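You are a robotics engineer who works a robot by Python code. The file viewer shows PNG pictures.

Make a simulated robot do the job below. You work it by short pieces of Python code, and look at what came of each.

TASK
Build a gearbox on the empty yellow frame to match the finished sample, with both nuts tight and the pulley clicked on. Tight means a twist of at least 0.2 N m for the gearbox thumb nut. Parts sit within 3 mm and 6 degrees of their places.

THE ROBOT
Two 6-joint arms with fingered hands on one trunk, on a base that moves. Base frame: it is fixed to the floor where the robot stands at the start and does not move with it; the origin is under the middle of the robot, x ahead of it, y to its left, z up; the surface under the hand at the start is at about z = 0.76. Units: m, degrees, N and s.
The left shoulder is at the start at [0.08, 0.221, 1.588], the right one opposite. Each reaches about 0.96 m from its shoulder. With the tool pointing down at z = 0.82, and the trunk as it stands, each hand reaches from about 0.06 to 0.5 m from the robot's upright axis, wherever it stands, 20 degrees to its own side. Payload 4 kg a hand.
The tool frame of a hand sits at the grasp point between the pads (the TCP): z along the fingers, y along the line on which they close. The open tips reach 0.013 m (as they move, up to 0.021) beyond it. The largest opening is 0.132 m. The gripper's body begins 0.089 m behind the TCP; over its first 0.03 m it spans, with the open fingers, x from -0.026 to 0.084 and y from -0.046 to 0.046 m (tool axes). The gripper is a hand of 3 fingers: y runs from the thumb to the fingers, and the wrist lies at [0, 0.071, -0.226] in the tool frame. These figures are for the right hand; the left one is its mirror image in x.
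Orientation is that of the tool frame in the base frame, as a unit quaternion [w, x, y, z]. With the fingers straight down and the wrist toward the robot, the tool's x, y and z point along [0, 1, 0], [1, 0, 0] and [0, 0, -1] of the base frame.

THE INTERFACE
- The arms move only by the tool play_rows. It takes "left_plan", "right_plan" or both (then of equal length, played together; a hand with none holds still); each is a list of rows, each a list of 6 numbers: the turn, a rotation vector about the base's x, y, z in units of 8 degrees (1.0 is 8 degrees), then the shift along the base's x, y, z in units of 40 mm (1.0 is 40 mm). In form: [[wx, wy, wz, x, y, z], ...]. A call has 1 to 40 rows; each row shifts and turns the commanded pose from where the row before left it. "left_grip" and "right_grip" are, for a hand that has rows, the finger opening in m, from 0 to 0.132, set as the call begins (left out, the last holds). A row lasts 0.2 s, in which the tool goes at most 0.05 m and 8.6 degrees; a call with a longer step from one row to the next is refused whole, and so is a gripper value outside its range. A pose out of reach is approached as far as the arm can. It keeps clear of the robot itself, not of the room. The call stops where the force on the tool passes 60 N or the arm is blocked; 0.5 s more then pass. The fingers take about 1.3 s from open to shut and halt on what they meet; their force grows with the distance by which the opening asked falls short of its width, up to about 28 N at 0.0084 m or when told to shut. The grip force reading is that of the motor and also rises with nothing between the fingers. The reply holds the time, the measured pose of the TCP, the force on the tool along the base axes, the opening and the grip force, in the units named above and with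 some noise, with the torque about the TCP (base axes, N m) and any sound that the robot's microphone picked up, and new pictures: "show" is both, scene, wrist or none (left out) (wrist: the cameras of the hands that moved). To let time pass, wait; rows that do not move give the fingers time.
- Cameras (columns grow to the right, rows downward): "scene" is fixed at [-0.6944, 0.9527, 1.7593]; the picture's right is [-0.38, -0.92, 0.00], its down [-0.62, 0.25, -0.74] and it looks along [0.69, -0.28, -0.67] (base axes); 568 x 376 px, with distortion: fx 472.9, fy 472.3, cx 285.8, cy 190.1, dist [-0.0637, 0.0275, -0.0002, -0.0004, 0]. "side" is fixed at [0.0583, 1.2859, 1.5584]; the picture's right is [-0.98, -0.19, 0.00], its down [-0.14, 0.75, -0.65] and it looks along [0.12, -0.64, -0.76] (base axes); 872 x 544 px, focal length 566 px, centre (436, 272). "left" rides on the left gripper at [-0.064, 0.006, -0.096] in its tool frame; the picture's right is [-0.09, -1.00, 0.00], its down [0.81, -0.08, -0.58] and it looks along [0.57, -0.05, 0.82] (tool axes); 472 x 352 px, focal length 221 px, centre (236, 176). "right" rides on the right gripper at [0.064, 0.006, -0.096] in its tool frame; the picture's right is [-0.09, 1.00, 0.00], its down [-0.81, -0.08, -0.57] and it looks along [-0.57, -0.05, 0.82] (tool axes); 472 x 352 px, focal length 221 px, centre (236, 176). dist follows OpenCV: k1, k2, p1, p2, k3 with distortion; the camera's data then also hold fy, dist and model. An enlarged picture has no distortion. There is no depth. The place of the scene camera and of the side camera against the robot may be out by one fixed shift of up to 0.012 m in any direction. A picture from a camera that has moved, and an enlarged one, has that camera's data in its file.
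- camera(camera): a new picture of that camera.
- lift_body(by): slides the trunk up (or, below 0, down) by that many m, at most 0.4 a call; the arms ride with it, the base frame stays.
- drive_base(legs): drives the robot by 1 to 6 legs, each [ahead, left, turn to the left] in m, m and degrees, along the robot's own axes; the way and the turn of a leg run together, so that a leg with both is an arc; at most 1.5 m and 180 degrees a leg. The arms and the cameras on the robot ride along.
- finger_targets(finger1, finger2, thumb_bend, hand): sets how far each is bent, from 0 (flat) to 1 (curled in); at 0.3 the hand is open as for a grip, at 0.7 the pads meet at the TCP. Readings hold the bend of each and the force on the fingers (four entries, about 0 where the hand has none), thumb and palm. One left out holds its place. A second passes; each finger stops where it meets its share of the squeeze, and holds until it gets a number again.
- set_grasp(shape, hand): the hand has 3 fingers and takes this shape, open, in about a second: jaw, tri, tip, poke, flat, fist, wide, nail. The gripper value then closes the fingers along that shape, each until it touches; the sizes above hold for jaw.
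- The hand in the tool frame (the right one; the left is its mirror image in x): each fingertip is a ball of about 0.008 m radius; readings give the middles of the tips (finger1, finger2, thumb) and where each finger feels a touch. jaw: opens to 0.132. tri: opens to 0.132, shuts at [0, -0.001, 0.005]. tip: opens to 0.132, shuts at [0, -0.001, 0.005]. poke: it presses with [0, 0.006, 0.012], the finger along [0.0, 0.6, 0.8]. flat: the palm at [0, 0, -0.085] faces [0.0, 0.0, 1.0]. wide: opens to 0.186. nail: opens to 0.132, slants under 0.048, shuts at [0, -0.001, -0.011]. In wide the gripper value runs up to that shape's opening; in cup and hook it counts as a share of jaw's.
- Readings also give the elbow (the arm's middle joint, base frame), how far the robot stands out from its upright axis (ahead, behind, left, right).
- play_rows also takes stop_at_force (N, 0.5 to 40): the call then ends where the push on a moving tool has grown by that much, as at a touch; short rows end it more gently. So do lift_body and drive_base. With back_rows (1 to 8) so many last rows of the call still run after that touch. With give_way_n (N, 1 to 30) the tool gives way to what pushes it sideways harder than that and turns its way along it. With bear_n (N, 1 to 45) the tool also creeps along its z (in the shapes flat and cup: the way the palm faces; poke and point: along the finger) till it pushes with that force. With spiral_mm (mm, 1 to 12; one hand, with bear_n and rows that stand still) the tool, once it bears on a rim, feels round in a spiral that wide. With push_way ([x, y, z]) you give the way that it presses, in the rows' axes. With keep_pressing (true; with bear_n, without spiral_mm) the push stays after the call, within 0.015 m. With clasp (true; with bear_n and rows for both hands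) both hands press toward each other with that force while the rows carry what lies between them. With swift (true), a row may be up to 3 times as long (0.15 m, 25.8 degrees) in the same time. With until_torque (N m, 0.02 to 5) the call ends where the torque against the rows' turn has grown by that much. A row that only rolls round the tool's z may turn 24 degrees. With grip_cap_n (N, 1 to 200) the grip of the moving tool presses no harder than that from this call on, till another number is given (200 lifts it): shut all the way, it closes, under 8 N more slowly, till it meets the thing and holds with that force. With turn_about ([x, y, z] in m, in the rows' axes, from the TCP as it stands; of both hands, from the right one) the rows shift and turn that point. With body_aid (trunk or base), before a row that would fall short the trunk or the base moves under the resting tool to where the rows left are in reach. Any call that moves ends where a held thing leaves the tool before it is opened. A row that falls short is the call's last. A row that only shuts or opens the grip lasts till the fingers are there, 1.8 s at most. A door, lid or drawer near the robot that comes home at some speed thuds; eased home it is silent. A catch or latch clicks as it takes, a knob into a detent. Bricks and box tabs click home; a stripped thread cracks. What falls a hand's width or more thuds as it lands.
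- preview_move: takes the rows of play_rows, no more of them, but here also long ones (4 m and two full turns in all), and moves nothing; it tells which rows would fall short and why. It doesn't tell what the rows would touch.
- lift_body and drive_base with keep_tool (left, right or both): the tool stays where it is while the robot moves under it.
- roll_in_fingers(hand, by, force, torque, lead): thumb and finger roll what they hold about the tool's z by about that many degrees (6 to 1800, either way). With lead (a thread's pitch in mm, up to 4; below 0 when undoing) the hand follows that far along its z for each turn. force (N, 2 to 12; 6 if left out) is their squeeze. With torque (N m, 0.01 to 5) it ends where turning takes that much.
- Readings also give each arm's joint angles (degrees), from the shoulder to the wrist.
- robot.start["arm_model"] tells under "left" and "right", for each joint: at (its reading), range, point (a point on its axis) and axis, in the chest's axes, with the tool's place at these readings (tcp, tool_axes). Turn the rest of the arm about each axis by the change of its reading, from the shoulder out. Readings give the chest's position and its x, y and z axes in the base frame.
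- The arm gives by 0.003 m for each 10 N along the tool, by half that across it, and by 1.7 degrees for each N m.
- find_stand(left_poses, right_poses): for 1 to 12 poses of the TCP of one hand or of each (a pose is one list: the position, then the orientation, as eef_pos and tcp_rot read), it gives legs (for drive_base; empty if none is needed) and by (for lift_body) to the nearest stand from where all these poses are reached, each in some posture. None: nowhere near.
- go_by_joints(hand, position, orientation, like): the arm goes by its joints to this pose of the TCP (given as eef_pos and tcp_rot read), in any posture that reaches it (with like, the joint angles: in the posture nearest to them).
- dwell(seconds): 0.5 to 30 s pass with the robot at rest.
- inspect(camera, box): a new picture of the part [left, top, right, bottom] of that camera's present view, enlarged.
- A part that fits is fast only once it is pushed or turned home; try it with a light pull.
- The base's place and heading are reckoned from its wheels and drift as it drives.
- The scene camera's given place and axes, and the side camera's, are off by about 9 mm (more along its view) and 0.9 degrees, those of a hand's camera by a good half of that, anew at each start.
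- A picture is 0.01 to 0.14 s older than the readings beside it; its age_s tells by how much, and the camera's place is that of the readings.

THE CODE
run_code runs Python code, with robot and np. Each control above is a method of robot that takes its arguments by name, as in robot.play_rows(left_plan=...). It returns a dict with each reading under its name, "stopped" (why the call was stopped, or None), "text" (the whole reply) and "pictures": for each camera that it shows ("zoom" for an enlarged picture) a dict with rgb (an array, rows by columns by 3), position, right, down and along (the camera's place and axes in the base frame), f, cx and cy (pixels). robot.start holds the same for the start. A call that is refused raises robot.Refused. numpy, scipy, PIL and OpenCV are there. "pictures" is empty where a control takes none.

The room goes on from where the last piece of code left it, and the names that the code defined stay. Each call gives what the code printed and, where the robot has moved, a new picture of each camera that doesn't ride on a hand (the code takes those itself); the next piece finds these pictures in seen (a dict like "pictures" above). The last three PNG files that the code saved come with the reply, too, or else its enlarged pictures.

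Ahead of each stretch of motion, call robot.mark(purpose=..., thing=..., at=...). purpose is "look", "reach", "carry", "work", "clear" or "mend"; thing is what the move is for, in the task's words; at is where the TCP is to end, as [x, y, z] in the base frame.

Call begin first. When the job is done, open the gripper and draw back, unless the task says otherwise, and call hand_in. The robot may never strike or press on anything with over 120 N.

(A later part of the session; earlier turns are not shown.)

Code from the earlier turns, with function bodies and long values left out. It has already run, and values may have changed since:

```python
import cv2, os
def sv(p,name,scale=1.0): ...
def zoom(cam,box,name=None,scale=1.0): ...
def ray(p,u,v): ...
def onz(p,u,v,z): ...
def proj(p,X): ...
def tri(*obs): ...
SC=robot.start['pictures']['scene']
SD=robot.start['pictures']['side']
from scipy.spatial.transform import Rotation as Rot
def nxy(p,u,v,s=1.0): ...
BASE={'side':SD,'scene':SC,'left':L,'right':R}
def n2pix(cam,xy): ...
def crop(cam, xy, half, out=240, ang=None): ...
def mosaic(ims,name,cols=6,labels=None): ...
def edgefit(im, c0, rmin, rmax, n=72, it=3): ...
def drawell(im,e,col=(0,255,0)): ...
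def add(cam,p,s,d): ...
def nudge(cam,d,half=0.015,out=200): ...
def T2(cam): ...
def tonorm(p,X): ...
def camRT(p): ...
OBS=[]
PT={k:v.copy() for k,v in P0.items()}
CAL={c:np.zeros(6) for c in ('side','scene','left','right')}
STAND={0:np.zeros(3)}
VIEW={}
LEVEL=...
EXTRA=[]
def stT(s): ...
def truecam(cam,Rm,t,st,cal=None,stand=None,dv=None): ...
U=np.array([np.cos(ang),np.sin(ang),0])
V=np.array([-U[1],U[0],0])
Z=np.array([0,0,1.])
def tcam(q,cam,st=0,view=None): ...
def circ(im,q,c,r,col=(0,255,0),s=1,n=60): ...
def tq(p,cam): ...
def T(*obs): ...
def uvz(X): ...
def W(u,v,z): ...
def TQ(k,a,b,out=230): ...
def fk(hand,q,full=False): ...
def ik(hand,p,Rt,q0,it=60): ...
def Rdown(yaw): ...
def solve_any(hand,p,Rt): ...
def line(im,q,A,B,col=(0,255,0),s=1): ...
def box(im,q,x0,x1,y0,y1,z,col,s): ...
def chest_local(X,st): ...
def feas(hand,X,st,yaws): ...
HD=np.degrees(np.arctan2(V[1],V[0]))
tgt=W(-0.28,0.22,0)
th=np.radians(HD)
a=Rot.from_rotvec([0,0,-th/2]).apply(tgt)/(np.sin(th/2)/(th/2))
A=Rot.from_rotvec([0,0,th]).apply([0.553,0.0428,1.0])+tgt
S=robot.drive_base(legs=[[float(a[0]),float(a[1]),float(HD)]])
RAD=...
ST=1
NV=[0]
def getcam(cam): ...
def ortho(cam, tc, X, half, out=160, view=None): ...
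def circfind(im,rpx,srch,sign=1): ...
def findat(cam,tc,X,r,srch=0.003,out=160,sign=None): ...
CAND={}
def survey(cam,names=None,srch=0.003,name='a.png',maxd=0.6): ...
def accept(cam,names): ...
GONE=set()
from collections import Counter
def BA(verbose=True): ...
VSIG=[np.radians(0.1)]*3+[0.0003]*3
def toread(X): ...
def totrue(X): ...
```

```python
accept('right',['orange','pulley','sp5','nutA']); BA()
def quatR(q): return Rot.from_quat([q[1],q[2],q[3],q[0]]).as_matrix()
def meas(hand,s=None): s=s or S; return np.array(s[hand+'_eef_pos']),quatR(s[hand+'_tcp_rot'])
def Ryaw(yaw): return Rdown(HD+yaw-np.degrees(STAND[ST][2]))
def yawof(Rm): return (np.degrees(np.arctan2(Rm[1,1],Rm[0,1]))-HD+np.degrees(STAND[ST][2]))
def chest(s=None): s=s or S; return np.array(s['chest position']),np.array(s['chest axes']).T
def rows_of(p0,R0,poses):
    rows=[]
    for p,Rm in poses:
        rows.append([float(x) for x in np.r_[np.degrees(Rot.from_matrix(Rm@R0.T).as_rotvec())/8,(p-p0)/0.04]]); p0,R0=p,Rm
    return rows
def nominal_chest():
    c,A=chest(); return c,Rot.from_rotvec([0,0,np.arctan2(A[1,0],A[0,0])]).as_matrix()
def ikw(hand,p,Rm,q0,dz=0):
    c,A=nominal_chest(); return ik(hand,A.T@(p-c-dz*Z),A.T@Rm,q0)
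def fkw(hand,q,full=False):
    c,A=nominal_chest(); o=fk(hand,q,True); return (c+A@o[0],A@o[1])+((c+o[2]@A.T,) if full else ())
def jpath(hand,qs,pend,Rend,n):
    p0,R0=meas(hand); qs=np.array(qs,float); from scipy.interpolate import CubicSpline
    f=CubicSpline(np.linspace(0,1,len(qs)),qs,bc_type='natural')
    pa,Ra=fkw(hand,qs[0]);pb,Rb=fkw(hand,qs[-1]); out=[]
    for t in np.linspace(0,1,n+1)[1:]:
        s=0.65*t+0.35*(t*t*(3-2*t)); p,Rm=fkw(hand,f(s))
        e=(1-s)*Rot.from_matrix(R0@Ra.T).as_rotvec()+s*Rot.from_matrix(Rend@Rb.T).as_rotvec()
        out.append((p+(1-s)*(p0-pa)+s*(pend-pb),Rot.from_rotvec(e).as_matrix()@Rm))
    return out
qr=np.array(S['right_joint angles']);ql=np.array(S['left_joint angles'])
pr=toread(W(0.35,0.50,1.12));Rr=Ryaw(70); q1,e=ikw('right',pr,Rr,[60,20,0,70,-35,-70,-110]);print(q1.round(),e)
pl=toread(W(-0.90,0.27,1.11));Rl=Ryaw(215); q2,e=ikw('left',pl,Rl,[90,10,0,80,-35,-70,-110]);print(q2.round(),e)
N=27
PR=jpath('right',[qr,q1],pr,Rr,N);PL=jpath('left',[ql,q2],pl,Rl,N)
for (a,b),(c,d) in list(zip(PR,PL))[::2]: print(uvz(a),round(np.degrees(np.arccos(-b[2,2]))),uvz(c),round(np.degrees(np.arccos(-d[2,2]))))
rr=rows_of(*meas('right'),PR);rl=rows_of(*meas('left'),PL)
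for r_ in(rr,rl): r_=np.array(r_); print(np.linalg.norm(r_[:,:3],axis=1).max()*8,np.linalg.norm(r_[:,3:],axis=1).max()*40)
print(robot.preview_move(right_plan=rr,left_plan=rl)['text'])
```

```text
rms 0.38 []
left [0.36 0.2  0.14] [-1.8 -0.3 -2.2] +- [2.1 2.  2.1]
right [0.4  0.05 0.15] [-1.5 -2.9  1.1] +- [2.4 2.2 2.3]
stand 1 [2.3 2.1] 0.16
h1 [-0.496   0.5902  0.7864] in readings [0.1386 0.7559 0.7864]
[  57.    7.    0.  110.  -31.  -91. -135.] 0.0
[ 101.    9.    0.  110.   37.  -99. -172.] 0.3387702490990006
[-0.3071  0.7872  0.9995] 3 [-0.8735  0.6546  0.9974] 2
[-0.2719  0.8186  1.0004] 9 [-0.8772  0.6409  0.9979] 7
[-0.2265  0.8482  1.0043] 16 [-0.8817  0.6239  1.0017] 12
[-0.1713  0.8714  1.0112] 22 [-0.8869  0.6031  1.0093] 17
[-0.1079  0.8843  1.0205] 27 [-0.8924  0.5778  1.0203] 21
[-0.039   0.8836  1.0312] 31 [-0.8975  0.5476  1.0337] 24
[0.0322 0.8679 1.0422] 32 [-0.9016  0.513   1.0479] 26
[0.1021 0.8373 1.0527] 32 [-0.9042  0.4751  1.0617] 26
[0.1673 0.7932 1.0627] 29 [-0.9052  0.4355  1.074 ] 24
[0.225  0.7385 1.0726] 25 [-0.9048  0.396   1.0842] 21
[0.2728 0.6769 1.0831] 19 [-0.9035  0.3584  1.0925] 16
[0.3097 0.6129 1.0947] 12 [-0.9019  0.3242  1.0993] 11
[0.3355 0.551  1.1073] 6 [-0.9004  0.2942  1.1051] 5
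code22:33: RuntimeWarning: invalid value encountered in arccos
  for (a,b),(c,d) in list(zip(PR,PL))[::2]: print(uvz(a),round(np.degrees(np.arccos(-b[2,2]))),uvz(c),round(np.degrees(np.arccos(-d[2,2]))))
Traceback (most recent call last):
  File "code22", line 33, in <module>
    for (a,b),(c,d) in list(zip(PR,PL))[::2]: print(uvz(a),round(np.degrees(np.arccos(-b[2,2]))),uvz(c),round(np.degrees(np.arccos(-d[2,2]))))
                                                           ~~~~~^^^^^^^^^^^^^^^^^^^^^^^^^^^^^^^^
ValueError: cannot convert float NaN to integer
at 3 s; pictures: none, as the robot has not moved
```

```python
def curve(vias,vmax=0.04,wmax=7.5,rad=0.05,ease=True,n=None):
    # vias: rows of [x,y,z,yaw]; corners rounded; returns sampled rows without the first
    P=[np.array(v,float) for v in vias]; rad=np.broadcast_to(rad,(max(len(P)-2,1),)); D=[P[0]]
    for i in range(1,len(P)-1):
        a,b,c=P[i-1],P[i],P[i+1]; la=np.linalg.norm((b-a)[:3])+1e-9; lc=np.linalg.norm((c-b)[:3])+1e-9
        ka=min(rad[i-1]/la,0.95 if i==1 else 0.5);kc=min(rad[i-1]/lc,0.95 if i==len(P)-2 else 0.5)
        s=b+(a-b)*ka;e=b+(c-b)*kc
        D+=list(np.linspace(D[-1],s,20)[1:])+[(1-t)**2*s+2*t*(1-t)*b+t*t*e for t in np.linspace(0,1,30)[1:]]
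    D+=list(np.linspace(D[-1],P[-1],20)[1:]); D=np.array(D); d=np.diff(D,axis=0)
    s=np.r_[0,np.cumsum(np.maximum(np.linalg.norm(d[:,:3],axis=1)/vmax,np.abs(d[:,3])/wmax)+1e-9)]; Ls=s[-1]
    def prof(n):
        w=np.ones(n)
        if ease and n>=3:
            w[0]=0.5; w[-1]=0.3
            if n>=4: w[-2]=0.65
        return w
    if n is None:
        n=1
        while prof(n).sum()<Ls-1e-6: n+=1
    w=prof(n); t=np.cumsum(w)/w.sum()*Ls
    return np.array([np.interp(t,s,D[:,i]) for i in range(4)]).T
def cur(hand):
    p,Rm=CMD.get(hand) or meas(hand); y=(yawof(Rm)+80)%360-80; return np.r_[totrue(p),y]
CMD={}
def plan(hand,vias,**kw):
    p0,R0=CMD.get(hand) or meas(hand); c=curve([cur(hand)]+[np.r_[v[0],v[1]] for v in vias],**kw)
    poses=[(toread(x[:3]),Ryaw(x[3])) for x in c]
    # blend any tilt that the hand has now out over the path
    e=Rot.from_matrix(R0@Ryaw(cur(hand)[3]).T).as_rotvec(); n=len(poses)
    return [(p,Rot.from_rotvec(e*(1-(i+1)/n)).as_matrix()@Rm) for i,(p,Rm) in enumerate(poses)]
def follow(hand,poses,q=None,dz=0,show=3):
    q=np.array(q if q is not None else S[hand+'_joint angles']); out=[]
    for i,(p,Rm) in enumerate(poses):
        q,e=ikw(hand,p,Rm,q,dz)
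        if show and (i%show==0 or i==len(poses)-1 or e>0): print(i,uvz(totrue(p)).round(3),round(yawof(Rm)%360),q.round().astype(int),round(e,4))
    return q
PR=plan('right',[(W(-0.15,0.72,0.94),12),(W(0.2,0.62,0.96),42),(W(0.37,0.52,1.10),70)],rad=0.2,vmax=0.045)
N=max(len(PR),30)
PR=plan('right',[(W(-0.15,0.72,0.94),12),(W(0.2,0.62,0.96),42),(W(0.37,0.52,1.10),70)],rad=0.2,n=N)
PL=plan('left',[(W(-0.92,0.55,0.94),60),(W(-0.93,0.40,0.95),130),(W(-0.92,0.28,1.09),205)],rad=0.1,n=N)
follow('right',PR);follow('left',PL)
rr=rows_of(*meas('right'),PR);rl=rows_of(*meas('left'),PL)
for r_ in(rr,rl): r_=np.array(r_); print(np.linalg.norm(r_[:,:3],axis=1).max()*8,np.linalg.norm(r_[:,3:],axis=1).max()*40)
print(robot.preview_move(right_plan=rr,left_plan=rl)['text'])
```

```text
0 [-0.311  0.77   0.996] 1 [ -25   39    0   39   17 -115   27] 0.0049
1 [-0.286  0.763  0.988] 3 [ -23   35    0   46   15 -115   24] 0.0233
2 [-0.261  0.755  0.98 ] 5 [ -22   32    0   51   13 -115   20] 0.0384
3 [-0.235  0.747  0.974] 6 [ -20   28    0   55   10 -115   16] 0.051
4 [-0.209  0.739  0.968] 8 [ -18   26    0   59    7 -115   12] 0.0614
5 [-0.184  0.731  0.963] 10 [ -15   23    0   62    4 -115    7] 0.0695
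6 [-0.158  0.723  0.958] 12 [ -13   20    0   66    1 -115    1] 0.0753
7 [-0.131  0.716  0.955] 14 [ -11   18    0   69   -3 -115   -4] 0.0785
8 [-0.105  0.708  0.952] 16 [  -8   16    0   71   -7 -115  -10] 0.0789
9 [-0.079  0.7    0.95 ] 18 [  -5   14    0   73  -10 -115  -16] 0.0766
10 [-0.053  0.692  0.949] 20 [  -2   12    0   75  -14 -115  -22] 0.0715
11 [-0.026  0.685  0.949] 23 [   1   11    0   77  -18 -115  -28] 0.0637
12 [0.    0.677 0.949] 25 [   4    9    0   79  -22 -115  -34] 0.0536
13 [0.027 0.67  0.95 ] 27 [   7    8    0   80  -25 -115  -41] 0.0413
14 [0.053 0.662 0.952] 29 [  10    7    0   82  -28 -115  -47] 0.0275
15 [0.079 0.654 0.956] 32 [  14    7    0   83  -31 -115  -53] 0.0127
18 [0.155 0.627 0.973] 40 [  24    5    0   88  -38 -109  -71] 0.0
21 [0.226 0.597 1.002] 48 [  34    4    0   94  -41 -101  -90] 0.0
24 [0.292 0.565 1.039] 58 [  44    6    0   98  -39  -94 -108] 0.0
27 [0.352 0.531 1.085] 67 [  54    9    0  102  -34  -88 -126] 0.0
29 [0.37 0.52 1.1 ] 70 [  57   10    0  103  -31  -87 -132] 0.0
0 [-0.877  0.654  0.995] 4 [  42   33    0   50  -26 -115  -43] 0.0
1 [-0.882  0.641  0.988] 11 [  44   33    0   49  -23 -115  -37] 0.0056
2 [-0.888  0.628  0.981] 18 [  46   33    0   47  -20 -115  -31] 0.0095
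3 [-0.893  0.614  0.974] 25 [  48   34    0   46  -16 -115  -25] 0.0122
4 [-0.898  0.6    0.968] 33 [  50   33    0   45  -13 -115  -20] 0.014
5 [-0.903  0.587  0.963] 40 [  53   33    0   45   -9 -115  -14] 0.0151
6 [-0.907  0.573  0.958] 47 [  55   33    0   45   -6 -115   -9] 0.0157
7 [-0.911  0.559  0.954] 54 [  57   32    0   45   -2 -115   -4] 0.0161
8 [-0.914  0.544  0.95 ] 61 [  60   31    0   46    1 -115    2] 0.0162
9 [-0.918  0.53   0.948] 69 [  62   30    0   47    4 -115    7] 0.0162
10 [-0.92   0.515  0.946] 76 [  64   29    0   49    8 -115   12] 0.0159
11 [-0.922  0.5    0.945] 83 [  67   28    0   51   11 -115   18] 0.0153
12 [-0.924  0.485  0.945] 90 [  69   26    0   53   15 -115   23] 0.0143
13 [-0.925  0.47   0.945] 97 [  72   25    0   56   18 -115   28] 0.0128
14 [-0.926  0.455  0.948] 105 [  74   23    0   59   21 -115   34] 0.0108
15 [-0.927  0.44   0.951] 112 [  77   21    0   62   24 -115   39] 0.0081
16 [-0.927  0.426  0.956] 119 [  79   20    0   66   27 -115   45] 0.0044
18 [-0.927  0.399  0.97 ] 133 [  84   16    0   73   32 -114   56] 0.0
21 [-0.926  0.361  0.999] 155 [  90   12    0   84   38 -111   74] 0.0
24 [-0.924  0.325  1.037] 177 [  96    8    0   95   41 -106   91] 0.0
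27 [-0.921  0.291  1.077] 198 [ 101    6    0  105   40 -101  109] 0.0
29 [-0.92  0.28  1.09] 205 [ 102    5    0  108   39 -100  114] 0.0
3.1790808875959935 27.48169596854315
7.1964003499885205 17.718679468548974
left hand would fall short: row 2, 3, 4, 5, 6, 7, 8, 9, 10, 11, 12, 13, 14, 15, 16, 17, 18, 19, 20, 21, 22, 23, 24, 25, 26, 27, 28, 29, 30 (row 2: joint 5 at its end (1 is at the shoulder); short by 0.016 m and 7.0 degrees; another posture of the arm reaches the last pose; with body_aid the robot looks for a place from which the rows are in reach)
right hand would fall short: row 1, 2, 3, 4, 5, 6, 7, 8, 9, 10, 11, 12, 13, 14, 15, 16, 17, 18, 19, 20, 21, 22, 23, 24, 25, 26, 27, 28, 29, 30 (row 1: joint 5 at its end (1 is at the shoulder); short by 0.008 m and 0.0 degrees; another posture of the arm reaches the last pose; with body_aid the robot looks for a place from which the rows are in reach)
left fingertips at the last pose, as now bent (base frame): [[-0.413, 0.822, 1.087], [-0.391, 0.811, 1.087], [-0.338, 0.951, 1.088]]
right fingertips at the last pose, as now bent (base frame): [[0.599, 0.105, 1.097], [0.622, 0.113, 1.097], [0.66, -0.032, 1.098]]
at 3 s; pictures: scene, side
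```

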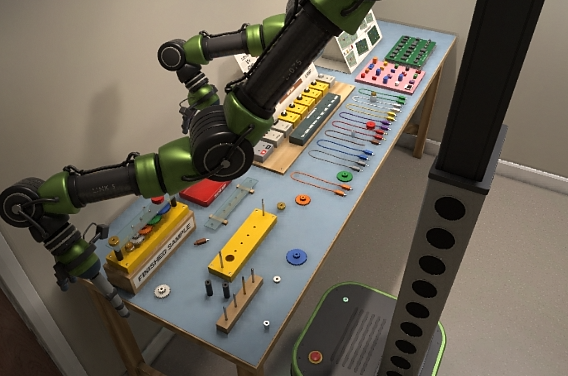

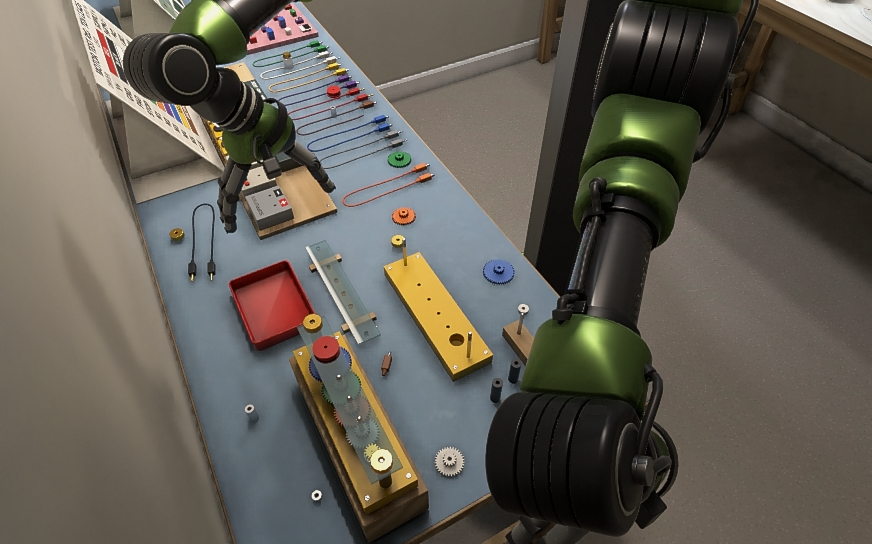

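```python
def shoulder(hand):
    c,A=nominal_chest(); return c+A@np.array([0.075,0.22 if hand=='left' else -0.222,0])
def lean(hand,poses,prof):
    out=[];n=len(poses)
    for i,(p,Rm) in enumerate(poses):
        d=p-shoulder(hand); d[2]=0; d/=np.linalg.norm(d); a=np.interp((i+1)/n,*prof)
        out.append((p,Rot.from_rotvec(np.cross(d,Z)*np.radians(a)).as_matrix()@Rm))
    return out
N=28
PR=lean('right',plan('right',[(W(0.0,0.65,1.02),38),(W(0.37,0.52,1.10),70)],rad=0.2,n=N),([0,0.05,0.15,0.3,0.45,0.65,0.85,1],[0,6,16,23,22,10,0,0]))
PL=lean('left',plan('left',[(W(-0.94,0.47,1.02),110),(W(-0.92,0.30,1.09),200)],rad=0.1,n=N),([0,0.05,0.15,0.3,0.5,0.7,0.9,1],[0,4,10,15,16,10,0,0]))
follow('right',PR);follow('left',PL)
rr=rows_of(*meas('right'),PR);rl=rows_of(*meas('left'),PL)
for r_ in(rr,rl): r_=np.array(r_); print(np.linalg.norm(r_[:,:3],axis=1).max()*8,np.linalg.norm(r_[:,3:],axis=1).max()*40)
print(robot.preview_move(right_plan=rr,left_plan=rl)['text'])
```

```text
0 [-0.31   0.769  1.001] 2 [ -25   34    0   51   17 -115   27] 0.0162
1 [-0.284  0.759  1.002] 5 [ -23   27    0   64   14 -115   22] 0.0368
2 [-0.258  0.749  1.004] 8 [ -22   20    0   74   11 -115   17] 0.0464
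3 [-0.231  0.739  1.006] 11 [ -20   15    0   83    7 -115   11] 0.0469
4 [-0.205  0.729  1.007] 14 [ -18   11    0   89    3 -115    5] 0.0484
5 [-0.179  0.719  1.009] 17 [ -16    7    0   94   -1 -115   -1] 0.0469
6 [-0.152  0.709  1.011] 21 [ -14    3    0   98   -5 -115   -6] 0.0406
7 [-0.126  0.699  1.013] 24 [ -12    0    0  102   -9 -115  -12] 0.03
8 [-0.1    0.689  1.015] 28 [ -10   -3    0  105  -13 -115  -18] 0.0236
9 [-0.074  0.679  1.018] 31 [  -7   -5    0  108  -18 -115  -24] 0.0193
10 [-0.047  0.669  1.021] 34 [  -5   -6    0  110  -22 -115  -30] 0.0121
11 [-0.021  0.659  1.024] 37 [  -2   -8    0  111  -26 -115  -36] 0.0021
12 [0.005 0.65  1.028] 39 [   1   -9    0  113  -29 -114  -42] 0.0
15 [0.084 0.621 1.04 ] 45 [  12   -8    0  114  -39 -111  -65] 0.0
18 [0.163 0.593 1.055] 52 [  25   -6    0  113  -43 -105  -87] 0.0
21 [0.241 0.565 1.072] 59 [  38    0    0  111  -41  -99 -107] 0.0
24 [0.319 0.538 1.089] 66 [  50    6    0  106  -36  -92 -123] 0.0
27 [0.37 0.52 1.1 ] 70 [  57   10    0  103  -31  -87 -132] 0.0
0 [-0.876  0.655  0.999] 4 [  42   30    0   56  -26 -115  -42] 0.0019
1 [-0.881  0.641  1.   ] 11 [  44   28    0   61  -23 -115  -37] 0.0152
2 [-0.885  0.628  1.002] 19 [  46   26    0   65  -20 -115  -31] 0.0263
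3 [-0.89   0.615  1.003] 26 [  48   24    0   69  -16 -115  -25] 0.0343
4 [-0.894  0.602  1.005] 34 [  50   22    0   71  -13 -115  -19] 0.042
5 [-0.899  0.589  1.006] 42 [  52   21    0   74   -9 -115  -13] 0.0477
6 [-0.903  0.576  1.008] 49 [  55   20    0   76   -5 -115   -7] 0.0504
7 [-0.908  0.562  1.009] 57 [  57   18    0   78    0 -115    0] 0.05
8 [-0.912  0.549  1.011] 65 [  60   17    0   80    4 -115    5] 0.0499
9 [-0.916  0.536  1.013] 72 [  62   17    0   82    8 -115   11] 0.0496
10 [-0.92   0.523  1.015] 80 [  64   16    0   83   12 -115   17] 0.0471
11 [-0.923  0.509  1.018] 88 [  67   15    0   85   16 -115   23] 0.0425
12 [-0.925  0.496  1.021] 96 [  69   14    0   86   19 -115   29] 0.0359
13 [-0.928  0.482  1.024] 103 [  72   12    0   88   23 -115   35] 0.0275
14 [-0.929  0.469  1.027] 111 [  74   12    0   89   26 -115   41] 0.0235
15 [-0.931  0.455  1.031] 118 [  77   12    0   90   30 -115   47] 0.0179
16 [-0.932  0.441  1.035] 126 [  79   11    0   92   32 -115   53] 0.0108
17 [-0.932  0.427  1.04 ] 133 [  81   10    0   93   35 -115   59] 0.0024
18 [-0.932  0.413  1.044] 140 [  83   10    0   95   37 -114   65] 0.0
21 [-0.928  0.371  1.061] 163 [  90    8    0   99   41 -110   84] 0.0
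24 [-0.923  0.328  1.079] 185 [  96    7    0  103   42 -106  103] 0.0
27 [-0.92  0.3   1.09] 200 [  99    5    0  107   40 -101  113] 0.0
4.947152900213313 28.22605964145872
7.935250296977041 15.516893686391104
left hand would fall short: row 1, 2, 3, 4, 5, 6, 7, 8, 9, 10, 11, 12, 13, 14, 15, 16, 17, 18, 19, 20, 21, 22, 23, 24, 25, 26, 27, 28 (row 1: joint 5 at its end (1 is at the shoulder); short by 0.004 m and 2.0 degrees; another posture of the arm reaches the last pose; with body_aid the robot looks for a place from which the rows are in reach)
right hand would fall short: row 1, 2, 3, 4, 5, 6, 7, 8, 9, 10, 11, 12, 13, 14, 15, 16, 17, 18, 19, 20, 21, 22, 23, 24, 25, 26, 27, 28 (row 1: joint 5 at its end (1 is at the shoulder); short by 0.014 m and 4.0 degrees; another posture of the arm reaches the last pose; with body_aid the robot looks for a place from which the rows are in reach)
left fingertips at the last pose, as now bent (base frame): [[-0.402, 0.839, 1.088], [-0.382, 0.826, 1.088], [-0.316, 0.961, 1.088]]
right fingertips at the last pose, as now bent (base frame): [[0.599, 0.105, 1.097], [0.622, 0.113, 1.097], [0.66, -0.032, 1.097]]
at 3 s; pictures: scene, side
```

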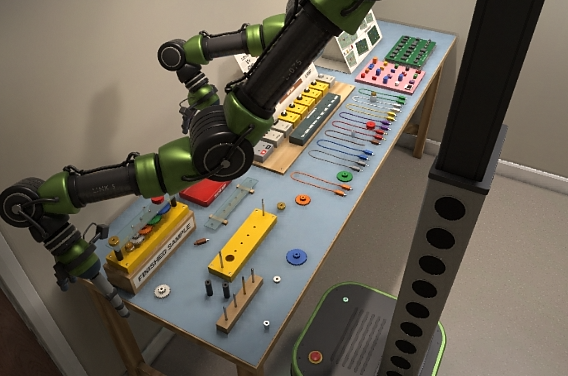

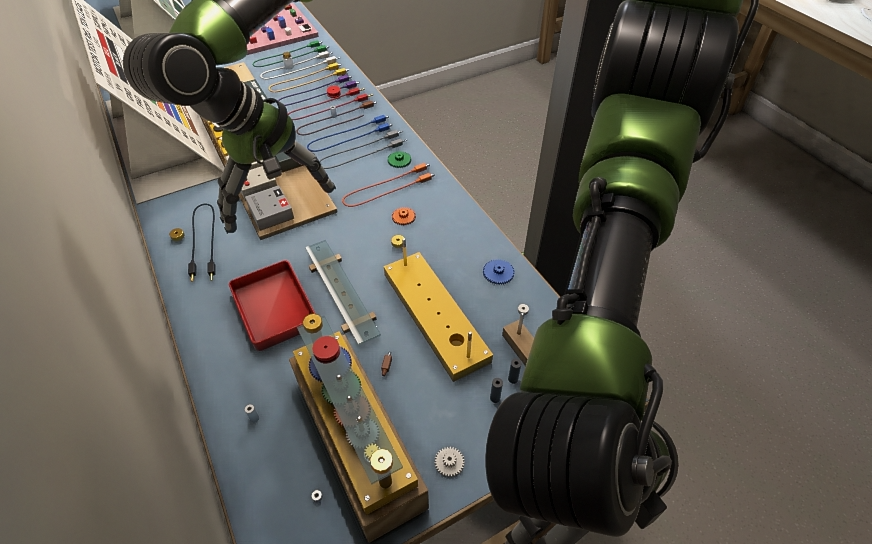

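```python
pr=toread(W(0.37,0.52,1.10));Rr=Ryaw(70); q1,e=ikw('right',pr,Rr,[57,10,0,103,-31,-87,-132])
pl=toread(W(-0.92,0.30,1.09));Rl=Ryaw(200); q2,e=ikw('left',pl,Rl,[99,5,0,107,40,-101,113])
N=26
PR=jpath('right',[qr,[10,3,0,92,-18,-108,-55],q1],pr,Rr,N);PL=jpath('left',[ql,[70,14,0,83,15,-108,35],q2],pl,Rl,N)
follow('right',PR);follow('left',PL)
rr=rows_of(*meas('right'),PR);rl=rows_of(*meas('left'),PL)
for r_ in(rr,rl): r_=np.array(r_); print(np.linalg.norm(r_[:,:3],axis=1).max()*8,np.linalg.norm(r_[:,3:],axis=1).max()*40)
print(robot.preview_move(right_plan=rr,left_plan=rl)['text'])
```

```text
0 [-0.305  0.78   0.99 ] 2 [ -24   39    0   40   16 -114   24] 0.0
3 [-0.237  0.786  0.964] 10 [ -18   29    0   53    8 -114    8] 0.0
6 [-0.156  0.772  0.949] 20 [ -10   19    0   67   -1 -113  -11] 0.0
9 [-0.073  0.74   0.952] 31 [  -1   10    0   81  -10 -111  -33] 0.0
12 [0.008 0.704 0.969] 42 [  10    3    0   91  -18 -108  -55] 0.0
15 [0.092 0.674 0.996] 51 [  21    1    0   98  -24 -103  -76] 0.0
18 [0.183 0.642 1.027] 59 [ 33   3   0 101 -27 -98 -96] 0.0
21 [0.274 0.596 1.059] 65 [  44    6    0  103  -30  -93 -114] 0.0
24 [0.35  0.539 1.09 ] 69 [  54    9    0  103  -31  -89 -128] 0.0
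25 [0.37 0.52 1.1 ] 70 [  57   10    0  103  -31  -87 -132] 0.0
0 [-0.882  0.656  0.994] 5 [  42   32    0   53  -25 -114  -41] 0.0
3 [-0.91   0.633  0.986] 23 [  48   28    0   59  -16 -113  -26] 0.0
6 [-0.938  0.595  0.984] 47 [  55   23    0   67   -6 -111   -7] 0.0
9 [-0.96   0.543  0.99 ] 75 [  62   18    0   75    5 -109   14] 0.0
12 [-0.971  0.481  1.002] 105 [  70   14    0   82   15 -108   35] 0.0
15 [-0.969  0.42   1.02 ] 134 [  78   11    0   90   23 -106   56] 0.0
18 [-0.958  0.368  1.041] 158 [  85    9    0   96   30 -104   76] 0.0
21 [-0.941  0.33   1.063] 179 [  92    7    0  102   35 -103   94] 0.0
24 [-0.925  0.305  1.084] 196 [  98    6    0  106   39 -101  108] 0.0
25 [-0.92  0.3   1.09] 200 [  99    5    0  107   40 -101  113] 0.0
3.849055899255052 35.58922136883116
9.47702071821585 21.631974764581443
every row is in reach
left fingertips at the last pose, as now bent (base frame): [[-0.402, 0.838, 1.088], [-0.382, 0.826, 1.088], [-0.316, 0.961, 1.088]]
right fingertips at the last pose, as now bent (base frame): [[0.599, 0.105, 1.097], [0.622, 0.113, 1.097], [0.66, -0.032, 1.098]]
at 3 s; pictures: scene, side
```

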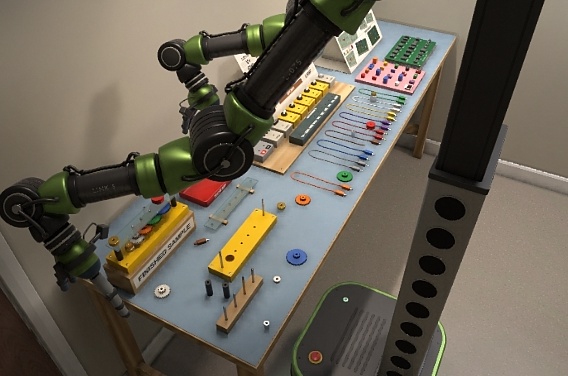

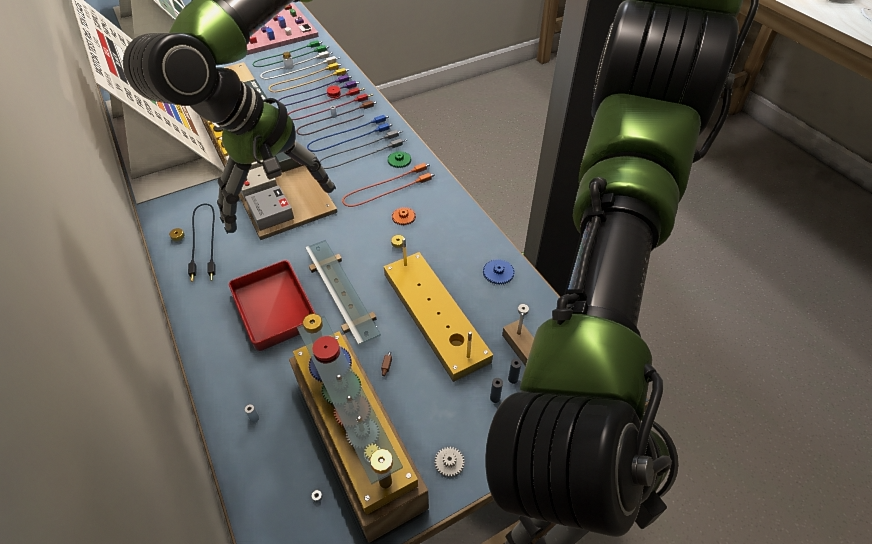

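```python
def brief(s,hand='right'):
    p,Rm=meas(hand,s)
    print(f"t={s['clock']} stop={s['stopped']} uvz={uvz(totrue(p))} yaw={yawof(Rm)%360:.1f} tilt={np.degrees([Rm[:,2]@U,Rm[:,2]@V]).round(2)} F={np.array([np.dot(s[hand+'_force'],U),np.dot(s[hand+'_force'],V),s[hand+'_force'][2]]).round(1)} T={s[hand+'_ft_torque']} open={s[hand+'_opening']} gf={s[hand+'_grip_force']} ff={s[hand+'_finger forces']} tips={(np.array(s[hand+'_fingertips'])*1000).round(1).tolist()} q={s[hand+'_joint angles']} trunk={s['trunk travel left (down, up)']}")
    std={'stopped','text','pictures','clock','trunk travel left (down, up)','robot x, y, heading','stands out','chest position','chest axes'}|{h+'_'+k for h in('left','right') for k in('eef_pos','tcp_rot','force','ft_torque','opening','grip_force','shape','bend','finger forces','fingertips','joint angles','elbow')}
    ex={k:v for k,v in s.items() if k not in std}
    if ex: print('   extra',ex)
def mark(purpose,thing,X): robot.mark(purpose=purpose,thing=thing,at=[round(float(x),4) for x in toread(X)])
N=30
PR=jpath('right',[qr,[10,3,0,92,-18,-108,-55],q1],pr,Rr,N);PL=jpath('left',[ql,[70,14,0,83,15,-108,35],q2],pl,Rl,N)
rr=rows_of(*meas('right'),PR);rl=rows_of(*meas('left'),PL)
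mark('reach','motor',W(0.37,0.52,0.88))
S=robot.set_grasp(shape='tri',hand='right'); brief(S)
S=robot.play_rows(right_plan=rr,left_plan=rl,right_grip=0.044); brief(S);brief(S,'left')
S=robot.lift_body(by=-0.22); brief(S);brief(S,'left')
survey('right',list(RAD),srch=0.005,name='a.png',maxd=0.9); sv(BASE['right'],'b.png',2.5)
```

```text
t=4.0 stop=None uvz=[-0.3202  0.7754  1.0001] yaw=0.2 tilt=[ 0.05 -0.1 ] F=[-1.   0.3 -1.1] T=[0.01, 0.01, 0.0] open=0.1319 gf=0.1 ff=[0.1, 0.1, 0.0, 0.1, 0.1, 0.0] tips=[[11.8, 73.2, 4.0], [-11.8, 73.9, 5.0], [0.4, -75.3, 4.3]] q=[-25.9, 40.2, 0.0, 39.6, 18.1, -115.7, 28.5] trunk=[-0.84, 0.0]
t=11.2 stop=None uvz=[0.3746 0.5176 1.1032] yaw=70.0 tilt=[-0.2   0.11] F=[-0.1 -0.1  0.3] T=[-0.02, 0.01, 0.03] open=0.0446 gf=0.0 ff=[0.0, 0.0, 0.1, 0.1, 0.1, 0.0] tips=[[12.1, 30.3, 5.6], [-12.1, 29.7, 4.3], [0.3, -32.0, 4.4]] q=[57.1, 10.7, 0.0, 103.0, -30.8, -87.6, -132.8] trunk=[-0.84, 0.0]
   extra {"left joints allow a turn about the tool's z of": [20.0, -60.0], "right joints allow a turn about the tool's z of": [50.0, -40.0]}
t=11.2 stop=None uvz=[-0.9173  0.2997  1.0937] yaw=199.7 tilt=[ 0.2  -0.28] F=[ 0.7 -0.2 -0.5] T=[-0.02, 0.0, 0.01] open=0.1321 gf=0.0 ff=[0.0, 0.0, 0.0, 0.2, 0.0, 0.0] tips=[[-11.5, 74.6, 5.1], [12.2, 74.1, 4.3], [0.2, -75.3, 3.2]] q=[99.4, 5.5, 0.0, 107.9, 40.0, -101.8, 112.8] trunk=[-0.84, 0.0]
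   extra {"left joints allow a turn about the tool's z of": [20.0, -60.0], "right joints allow a turn about the tool's z of": [50.0, -40.0]}
t=14.2 stop=None uvz=[0.3745 0.5178 0.8834] yaw=70.0 tilt=[-0.2   0.11] F=[-0.6 -0.4  0.2] T=[0.03, 0.03, 0.02] open=0.0446 gf=0.1 ff=[0.0, 0.1, 0.1, 0.0, 0.0, 0.0] tips=[[12.1, 30.3, 5.6], [-12.1, 29.7, 4.3], [0.3, -32.0, 4.4]] q=[57.1, 10.7, 0.0, 103.1, -30.8, -87.6, -132.8] trunk=[-0.62, 0.22]
t=14.2 stop=None uvz=[-0.9174  0.2978  0.8747] yaw=199.7 tilt=[ 0.2  -0.28] F=[ 0.4 -0.1  0.7] T=[0.01, 0.02, -0.02] open=0.1321 gf=0.1 ff=[0.0, 0.1, 0.0, 0.0, 0.1, 0.0] tips=[[-11.5, 74.6, 5.1], [12.2, 74.1, 4.3], [0.2, -75.3, 3.2]] q=[99.4, 5.6, 0.0, 108.0, 40.0, -101.9, 112.9] trunk=[-0.62, 0.22]
motor [-0.22 -4.63] 0.37;
at 14 s; pictures: scene, side, a.png, b.png
```

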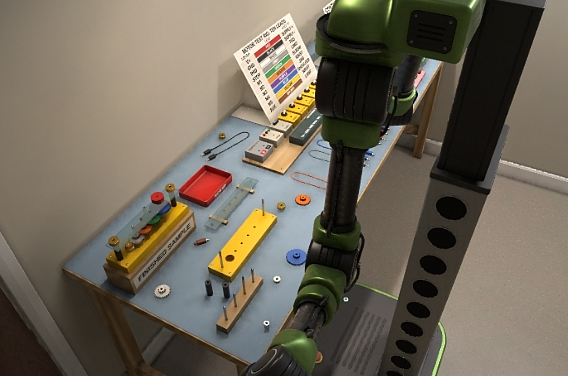

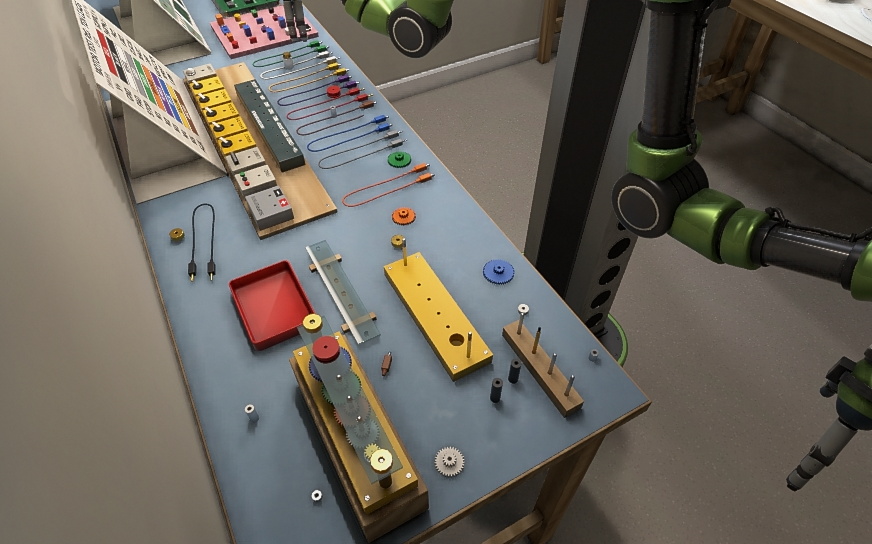

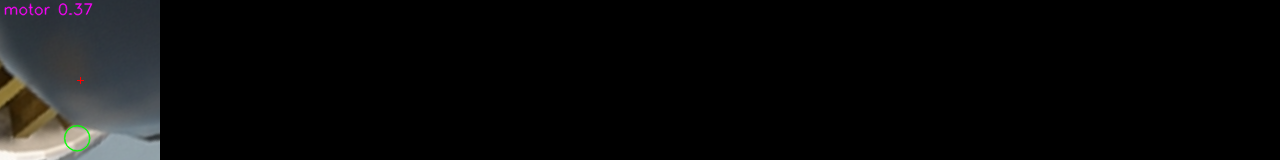

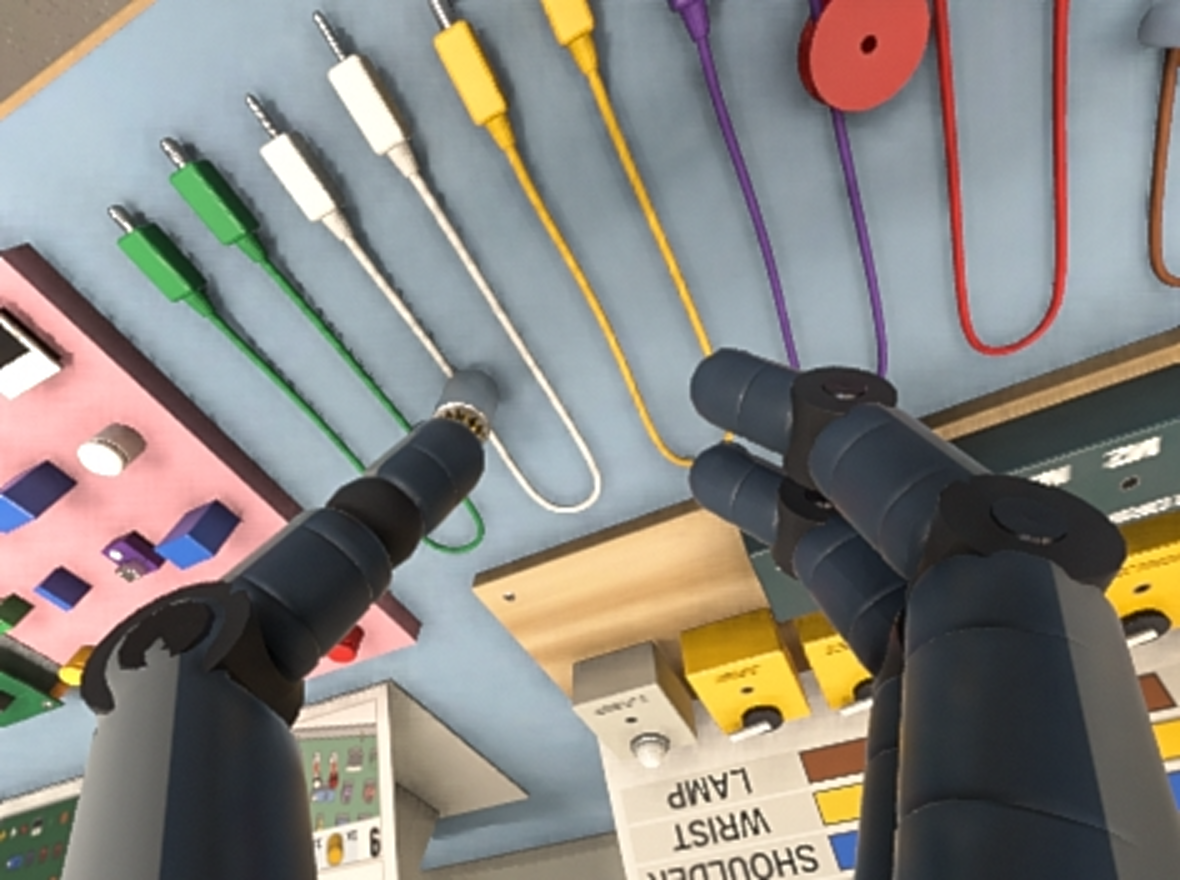

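```python
tc=getcam('right'); print(proj(tc,PT['pulley']),proj(tc,PT['motor']), CAND['right'].keys())
f=findat('right',tc,PT['pulley'],2.3,0.012,300); print(f['off'],f['score'])
sd=tcam(SD,'side');sc=tcam(SC,'scene')
qm=crop('side',tonorm(sd,PT['motor']-0.015*Z),0.022,500)
qh=crop('right',tonorm(tc,PT['motor']-0.02*Z),0.15,500)
im=np.zeros((500,300,3),np.uint8);im[:300]=f['im']
sv(np.hstack([im,qm['rgb'],qh['rgb']]),'a.png')
```

```text
[344.6839   5.2954] [177.3045 169.6978] dict_keys(['pulley', 'motor'])
[-0.0006  0.0085] 0.9448953866958618
at 14 s; pictures: a.png
```

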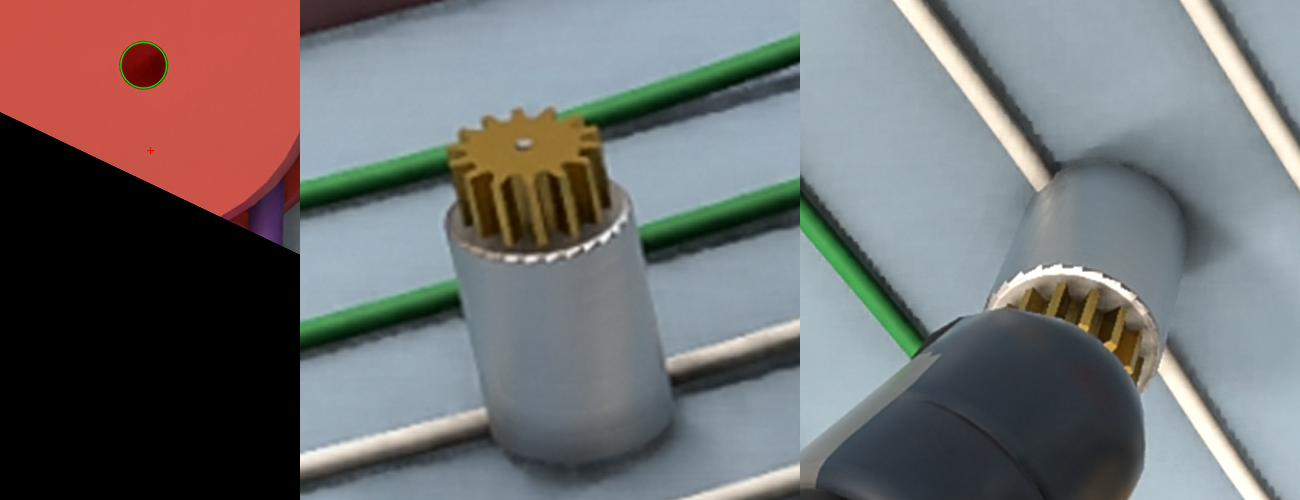

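```python
def addobs(cam,k,xy,s=0.0005,view=None):
    Rm,t=camRT(BASE[cam]); OBS.append(dict(cam=cam,st=ST if cam in('left','right') else 0,view=(view or f'{cam[0]}{NV[0]}') if cam in('left','right') else None,R=Rm,t=t,k=k,xy=np.array(xy),s=s))
addobs('right','pulley',tonorm(tc,f['X'])); addobs('side','motor',nxy(qm,523-300,144),0.00015); BA()
def tipcrops(hand,half=0.16,out=400):
    p,Rm=meas(hand); b=BASE[hand]; out_=[]
    for tp in S[hand+'_fingertips']:
        X=p+Rm@np.array(tp); q=crop(hand,tonorm(b,X),half,out); out_.append((q,X))
    return out_
def sphere(im,q,X,r=0.008,col=(0,255,0)):
    d=X-q['position']; D=np.linalg.norm(d); d/=D; a=np.cross(d,q['down']);a/=np.linalg.norm(a);b=np.cross(d,a); s=r/D
    P=np.array([proj(q,q['position']+d*np.sqrt(1-s*s)+s*(np.cos(t)*a+np.sin(t)*b))-0.5 for t in np.linspace(0,2*np.pi,60)])
    cv2.polylines(im,[(P*16).astype(np.int32)],True,col,1,cv2.LINE_AA,4)
TCs=tipcrops('right'); ims=[]
for q,X in TCs:
    im=q['rgb'].copy(); sphere(im,q,X,col=(255,0,0)); sphere(im,tcam(q,'right',ST),totrue(X)); ims.append(im)
mosaic(ims,'a.png',3)
```

```text
rms 0.38 []
left [0.35 0.29 0.01] [-2.6  0.7 -1.7] +- [1.9 1.9 2.1]
right [ 0.41  0.27 -0.03] [-0.4 -5.  -0.9] +- [1.5 1.7 1.8]
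stand 1 [ 1.3 -0.3] 0.04
h1 [-0.4951  0.5907  0.7874] in readings [0.139  0.7581 0.7874]
at 14 s; pictures: a.png
```

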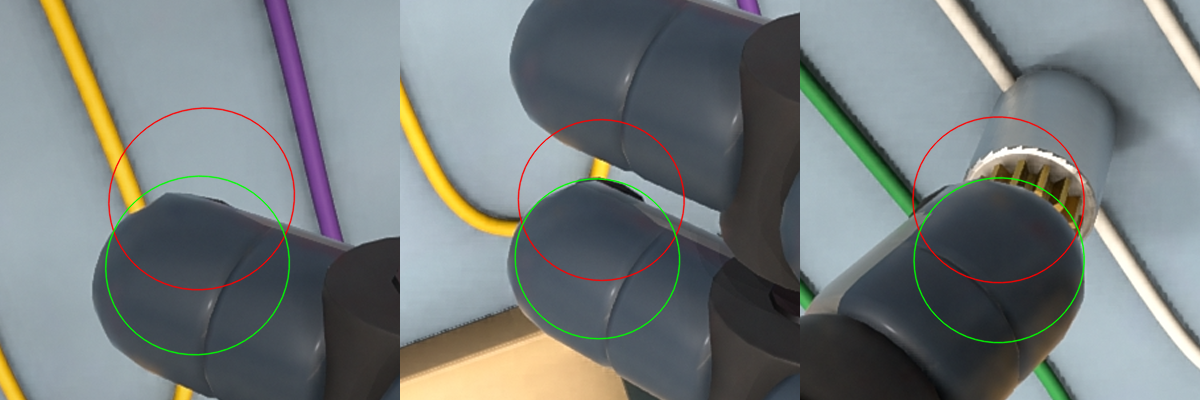

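```python
TIPOBS=[]
def tipres(cal,stand,pt):
    r=[]
    for hand,Xc,xy,s in TIPOBS:
        c=cal[hand]; d=Rot.from_rotvec(c[:3]).as_matrix().T@(Xc-c[3:]); r+=list((d[:2]/d[2]-xy)/s)
    return np.array(r)
EXTRA.append(tipres)
for (q,X),uv in zip(TCs,[(184,281),(189,261),(201,262)]):
    Rm,t=camRT(q); TIPOBS.append(('right',Rm.T@(X-t),nxy(q,*uv),0.006))
BA()
def FT(): return PT['h1'][2]          # top of the frame
def TZ(): return PT['h1'][2]-0.026    # where loose parts stand
def ycen(r): R_=r+0.008; return (R_-np.sqrt(R_**2-0.012**2))/2-0.0005
def ydir(yaw): a=np.radians(yaw); return -np.sin(a)*U+np.cos(a)*V
def xdir(yaw): return np.cross(ydir(yaw),-Z)
def tcp_for(X,yaw,z,off=(0,0)): 
    P=np.array(X,float)-off[0]*xdir(yaw)-off[1]*ydir(yaw); P[2]=z; return P
def go(hand,vias,grip=None,pre=0,post=0,check=True,quiet=False,play={},**kw):
    global S
    p0,R0=CMD.get(hand) or meas(hand); poses=plan(hand,vias,**kw); rows=[[0.]*6]*pre+rows_of(p0,R0,poses)+[[0.]*6]*post
    if check:
        t=robot.preview_move(**{hand+'_plan':rows})['text']
        if not t.startswith('every row'): print(t); follow(hand,poses); raise Exception('not in reach')
    a={hand+'_plan':rows}; a.update(play)
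    if grip is not None: a[hand+'_grip']=grip
    S=robot.play_rows(**a)
    CMD[hand]=poses[-1] if not S['stopped'] and 'bear_n' not in play else None
    if not quiet: print(len(rows),'rows; off target mm',(uvz(meas(hand)[0]-poses[-1][0])*1000).round(1)); brief(S,hand)
    return S
YM=70
P=tcp_for(PT['motor'],YM,TZ()+0.031+0.030,(0,ycen(0.012)))
mark('reach','motor',P)
go('right',[(P+0.04*Z-0.01*U,YM),(P,YM)],rad=0.03,vmax=0.03)
survey('right',['motor'],srch=0.002); sv(BASE['right'],'b.png',2.5)
```

```text
rms 0.38 []
left [0.35 0.27 0.02] [-3.2  1.9 -1.4] +- [1.4 1.5 0.9]
right [0.41 0.22 0.01] [ 0.1 -5.5 -2. ] +- [0.5 0.5 1.2]
stand 1 [ 3.  -0.3] 0.11
h1 [-0.496   0.5919  0.7877] in readings [0.1385 0.7595 0.7877]
6 rows; off target mm [-0.5  0.4 -1. ]
t=15.9 stop=None uvz=[0.4466 0.5413 0.8217] yaw=70.0 tilt=[ 0.08 -0.31] F=[0.3 0.1 0.1] T=[0.02, 0.01, 0.01] open=0.0446 gf=0.2 ff=[0.0, 0.0, 0.1, 0.0, 0.1, 0.0] tips=[[12.1, 30.3, 5.6], [-12.1, 29.7, 4.3], [0.3, -32.0, 4.4]] q=[58.8, 19.7, 0.0, 80.0, -31.8, -74.6, -126.9] trunk=[-0.62, 0.22]
   extra {"right joints allow a turn about the tool's z of": [80.0, -40.0]}
motor [1.14 0.35] 0.6;
at 16 s; pictures: scene, side, a.png, b.png
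```

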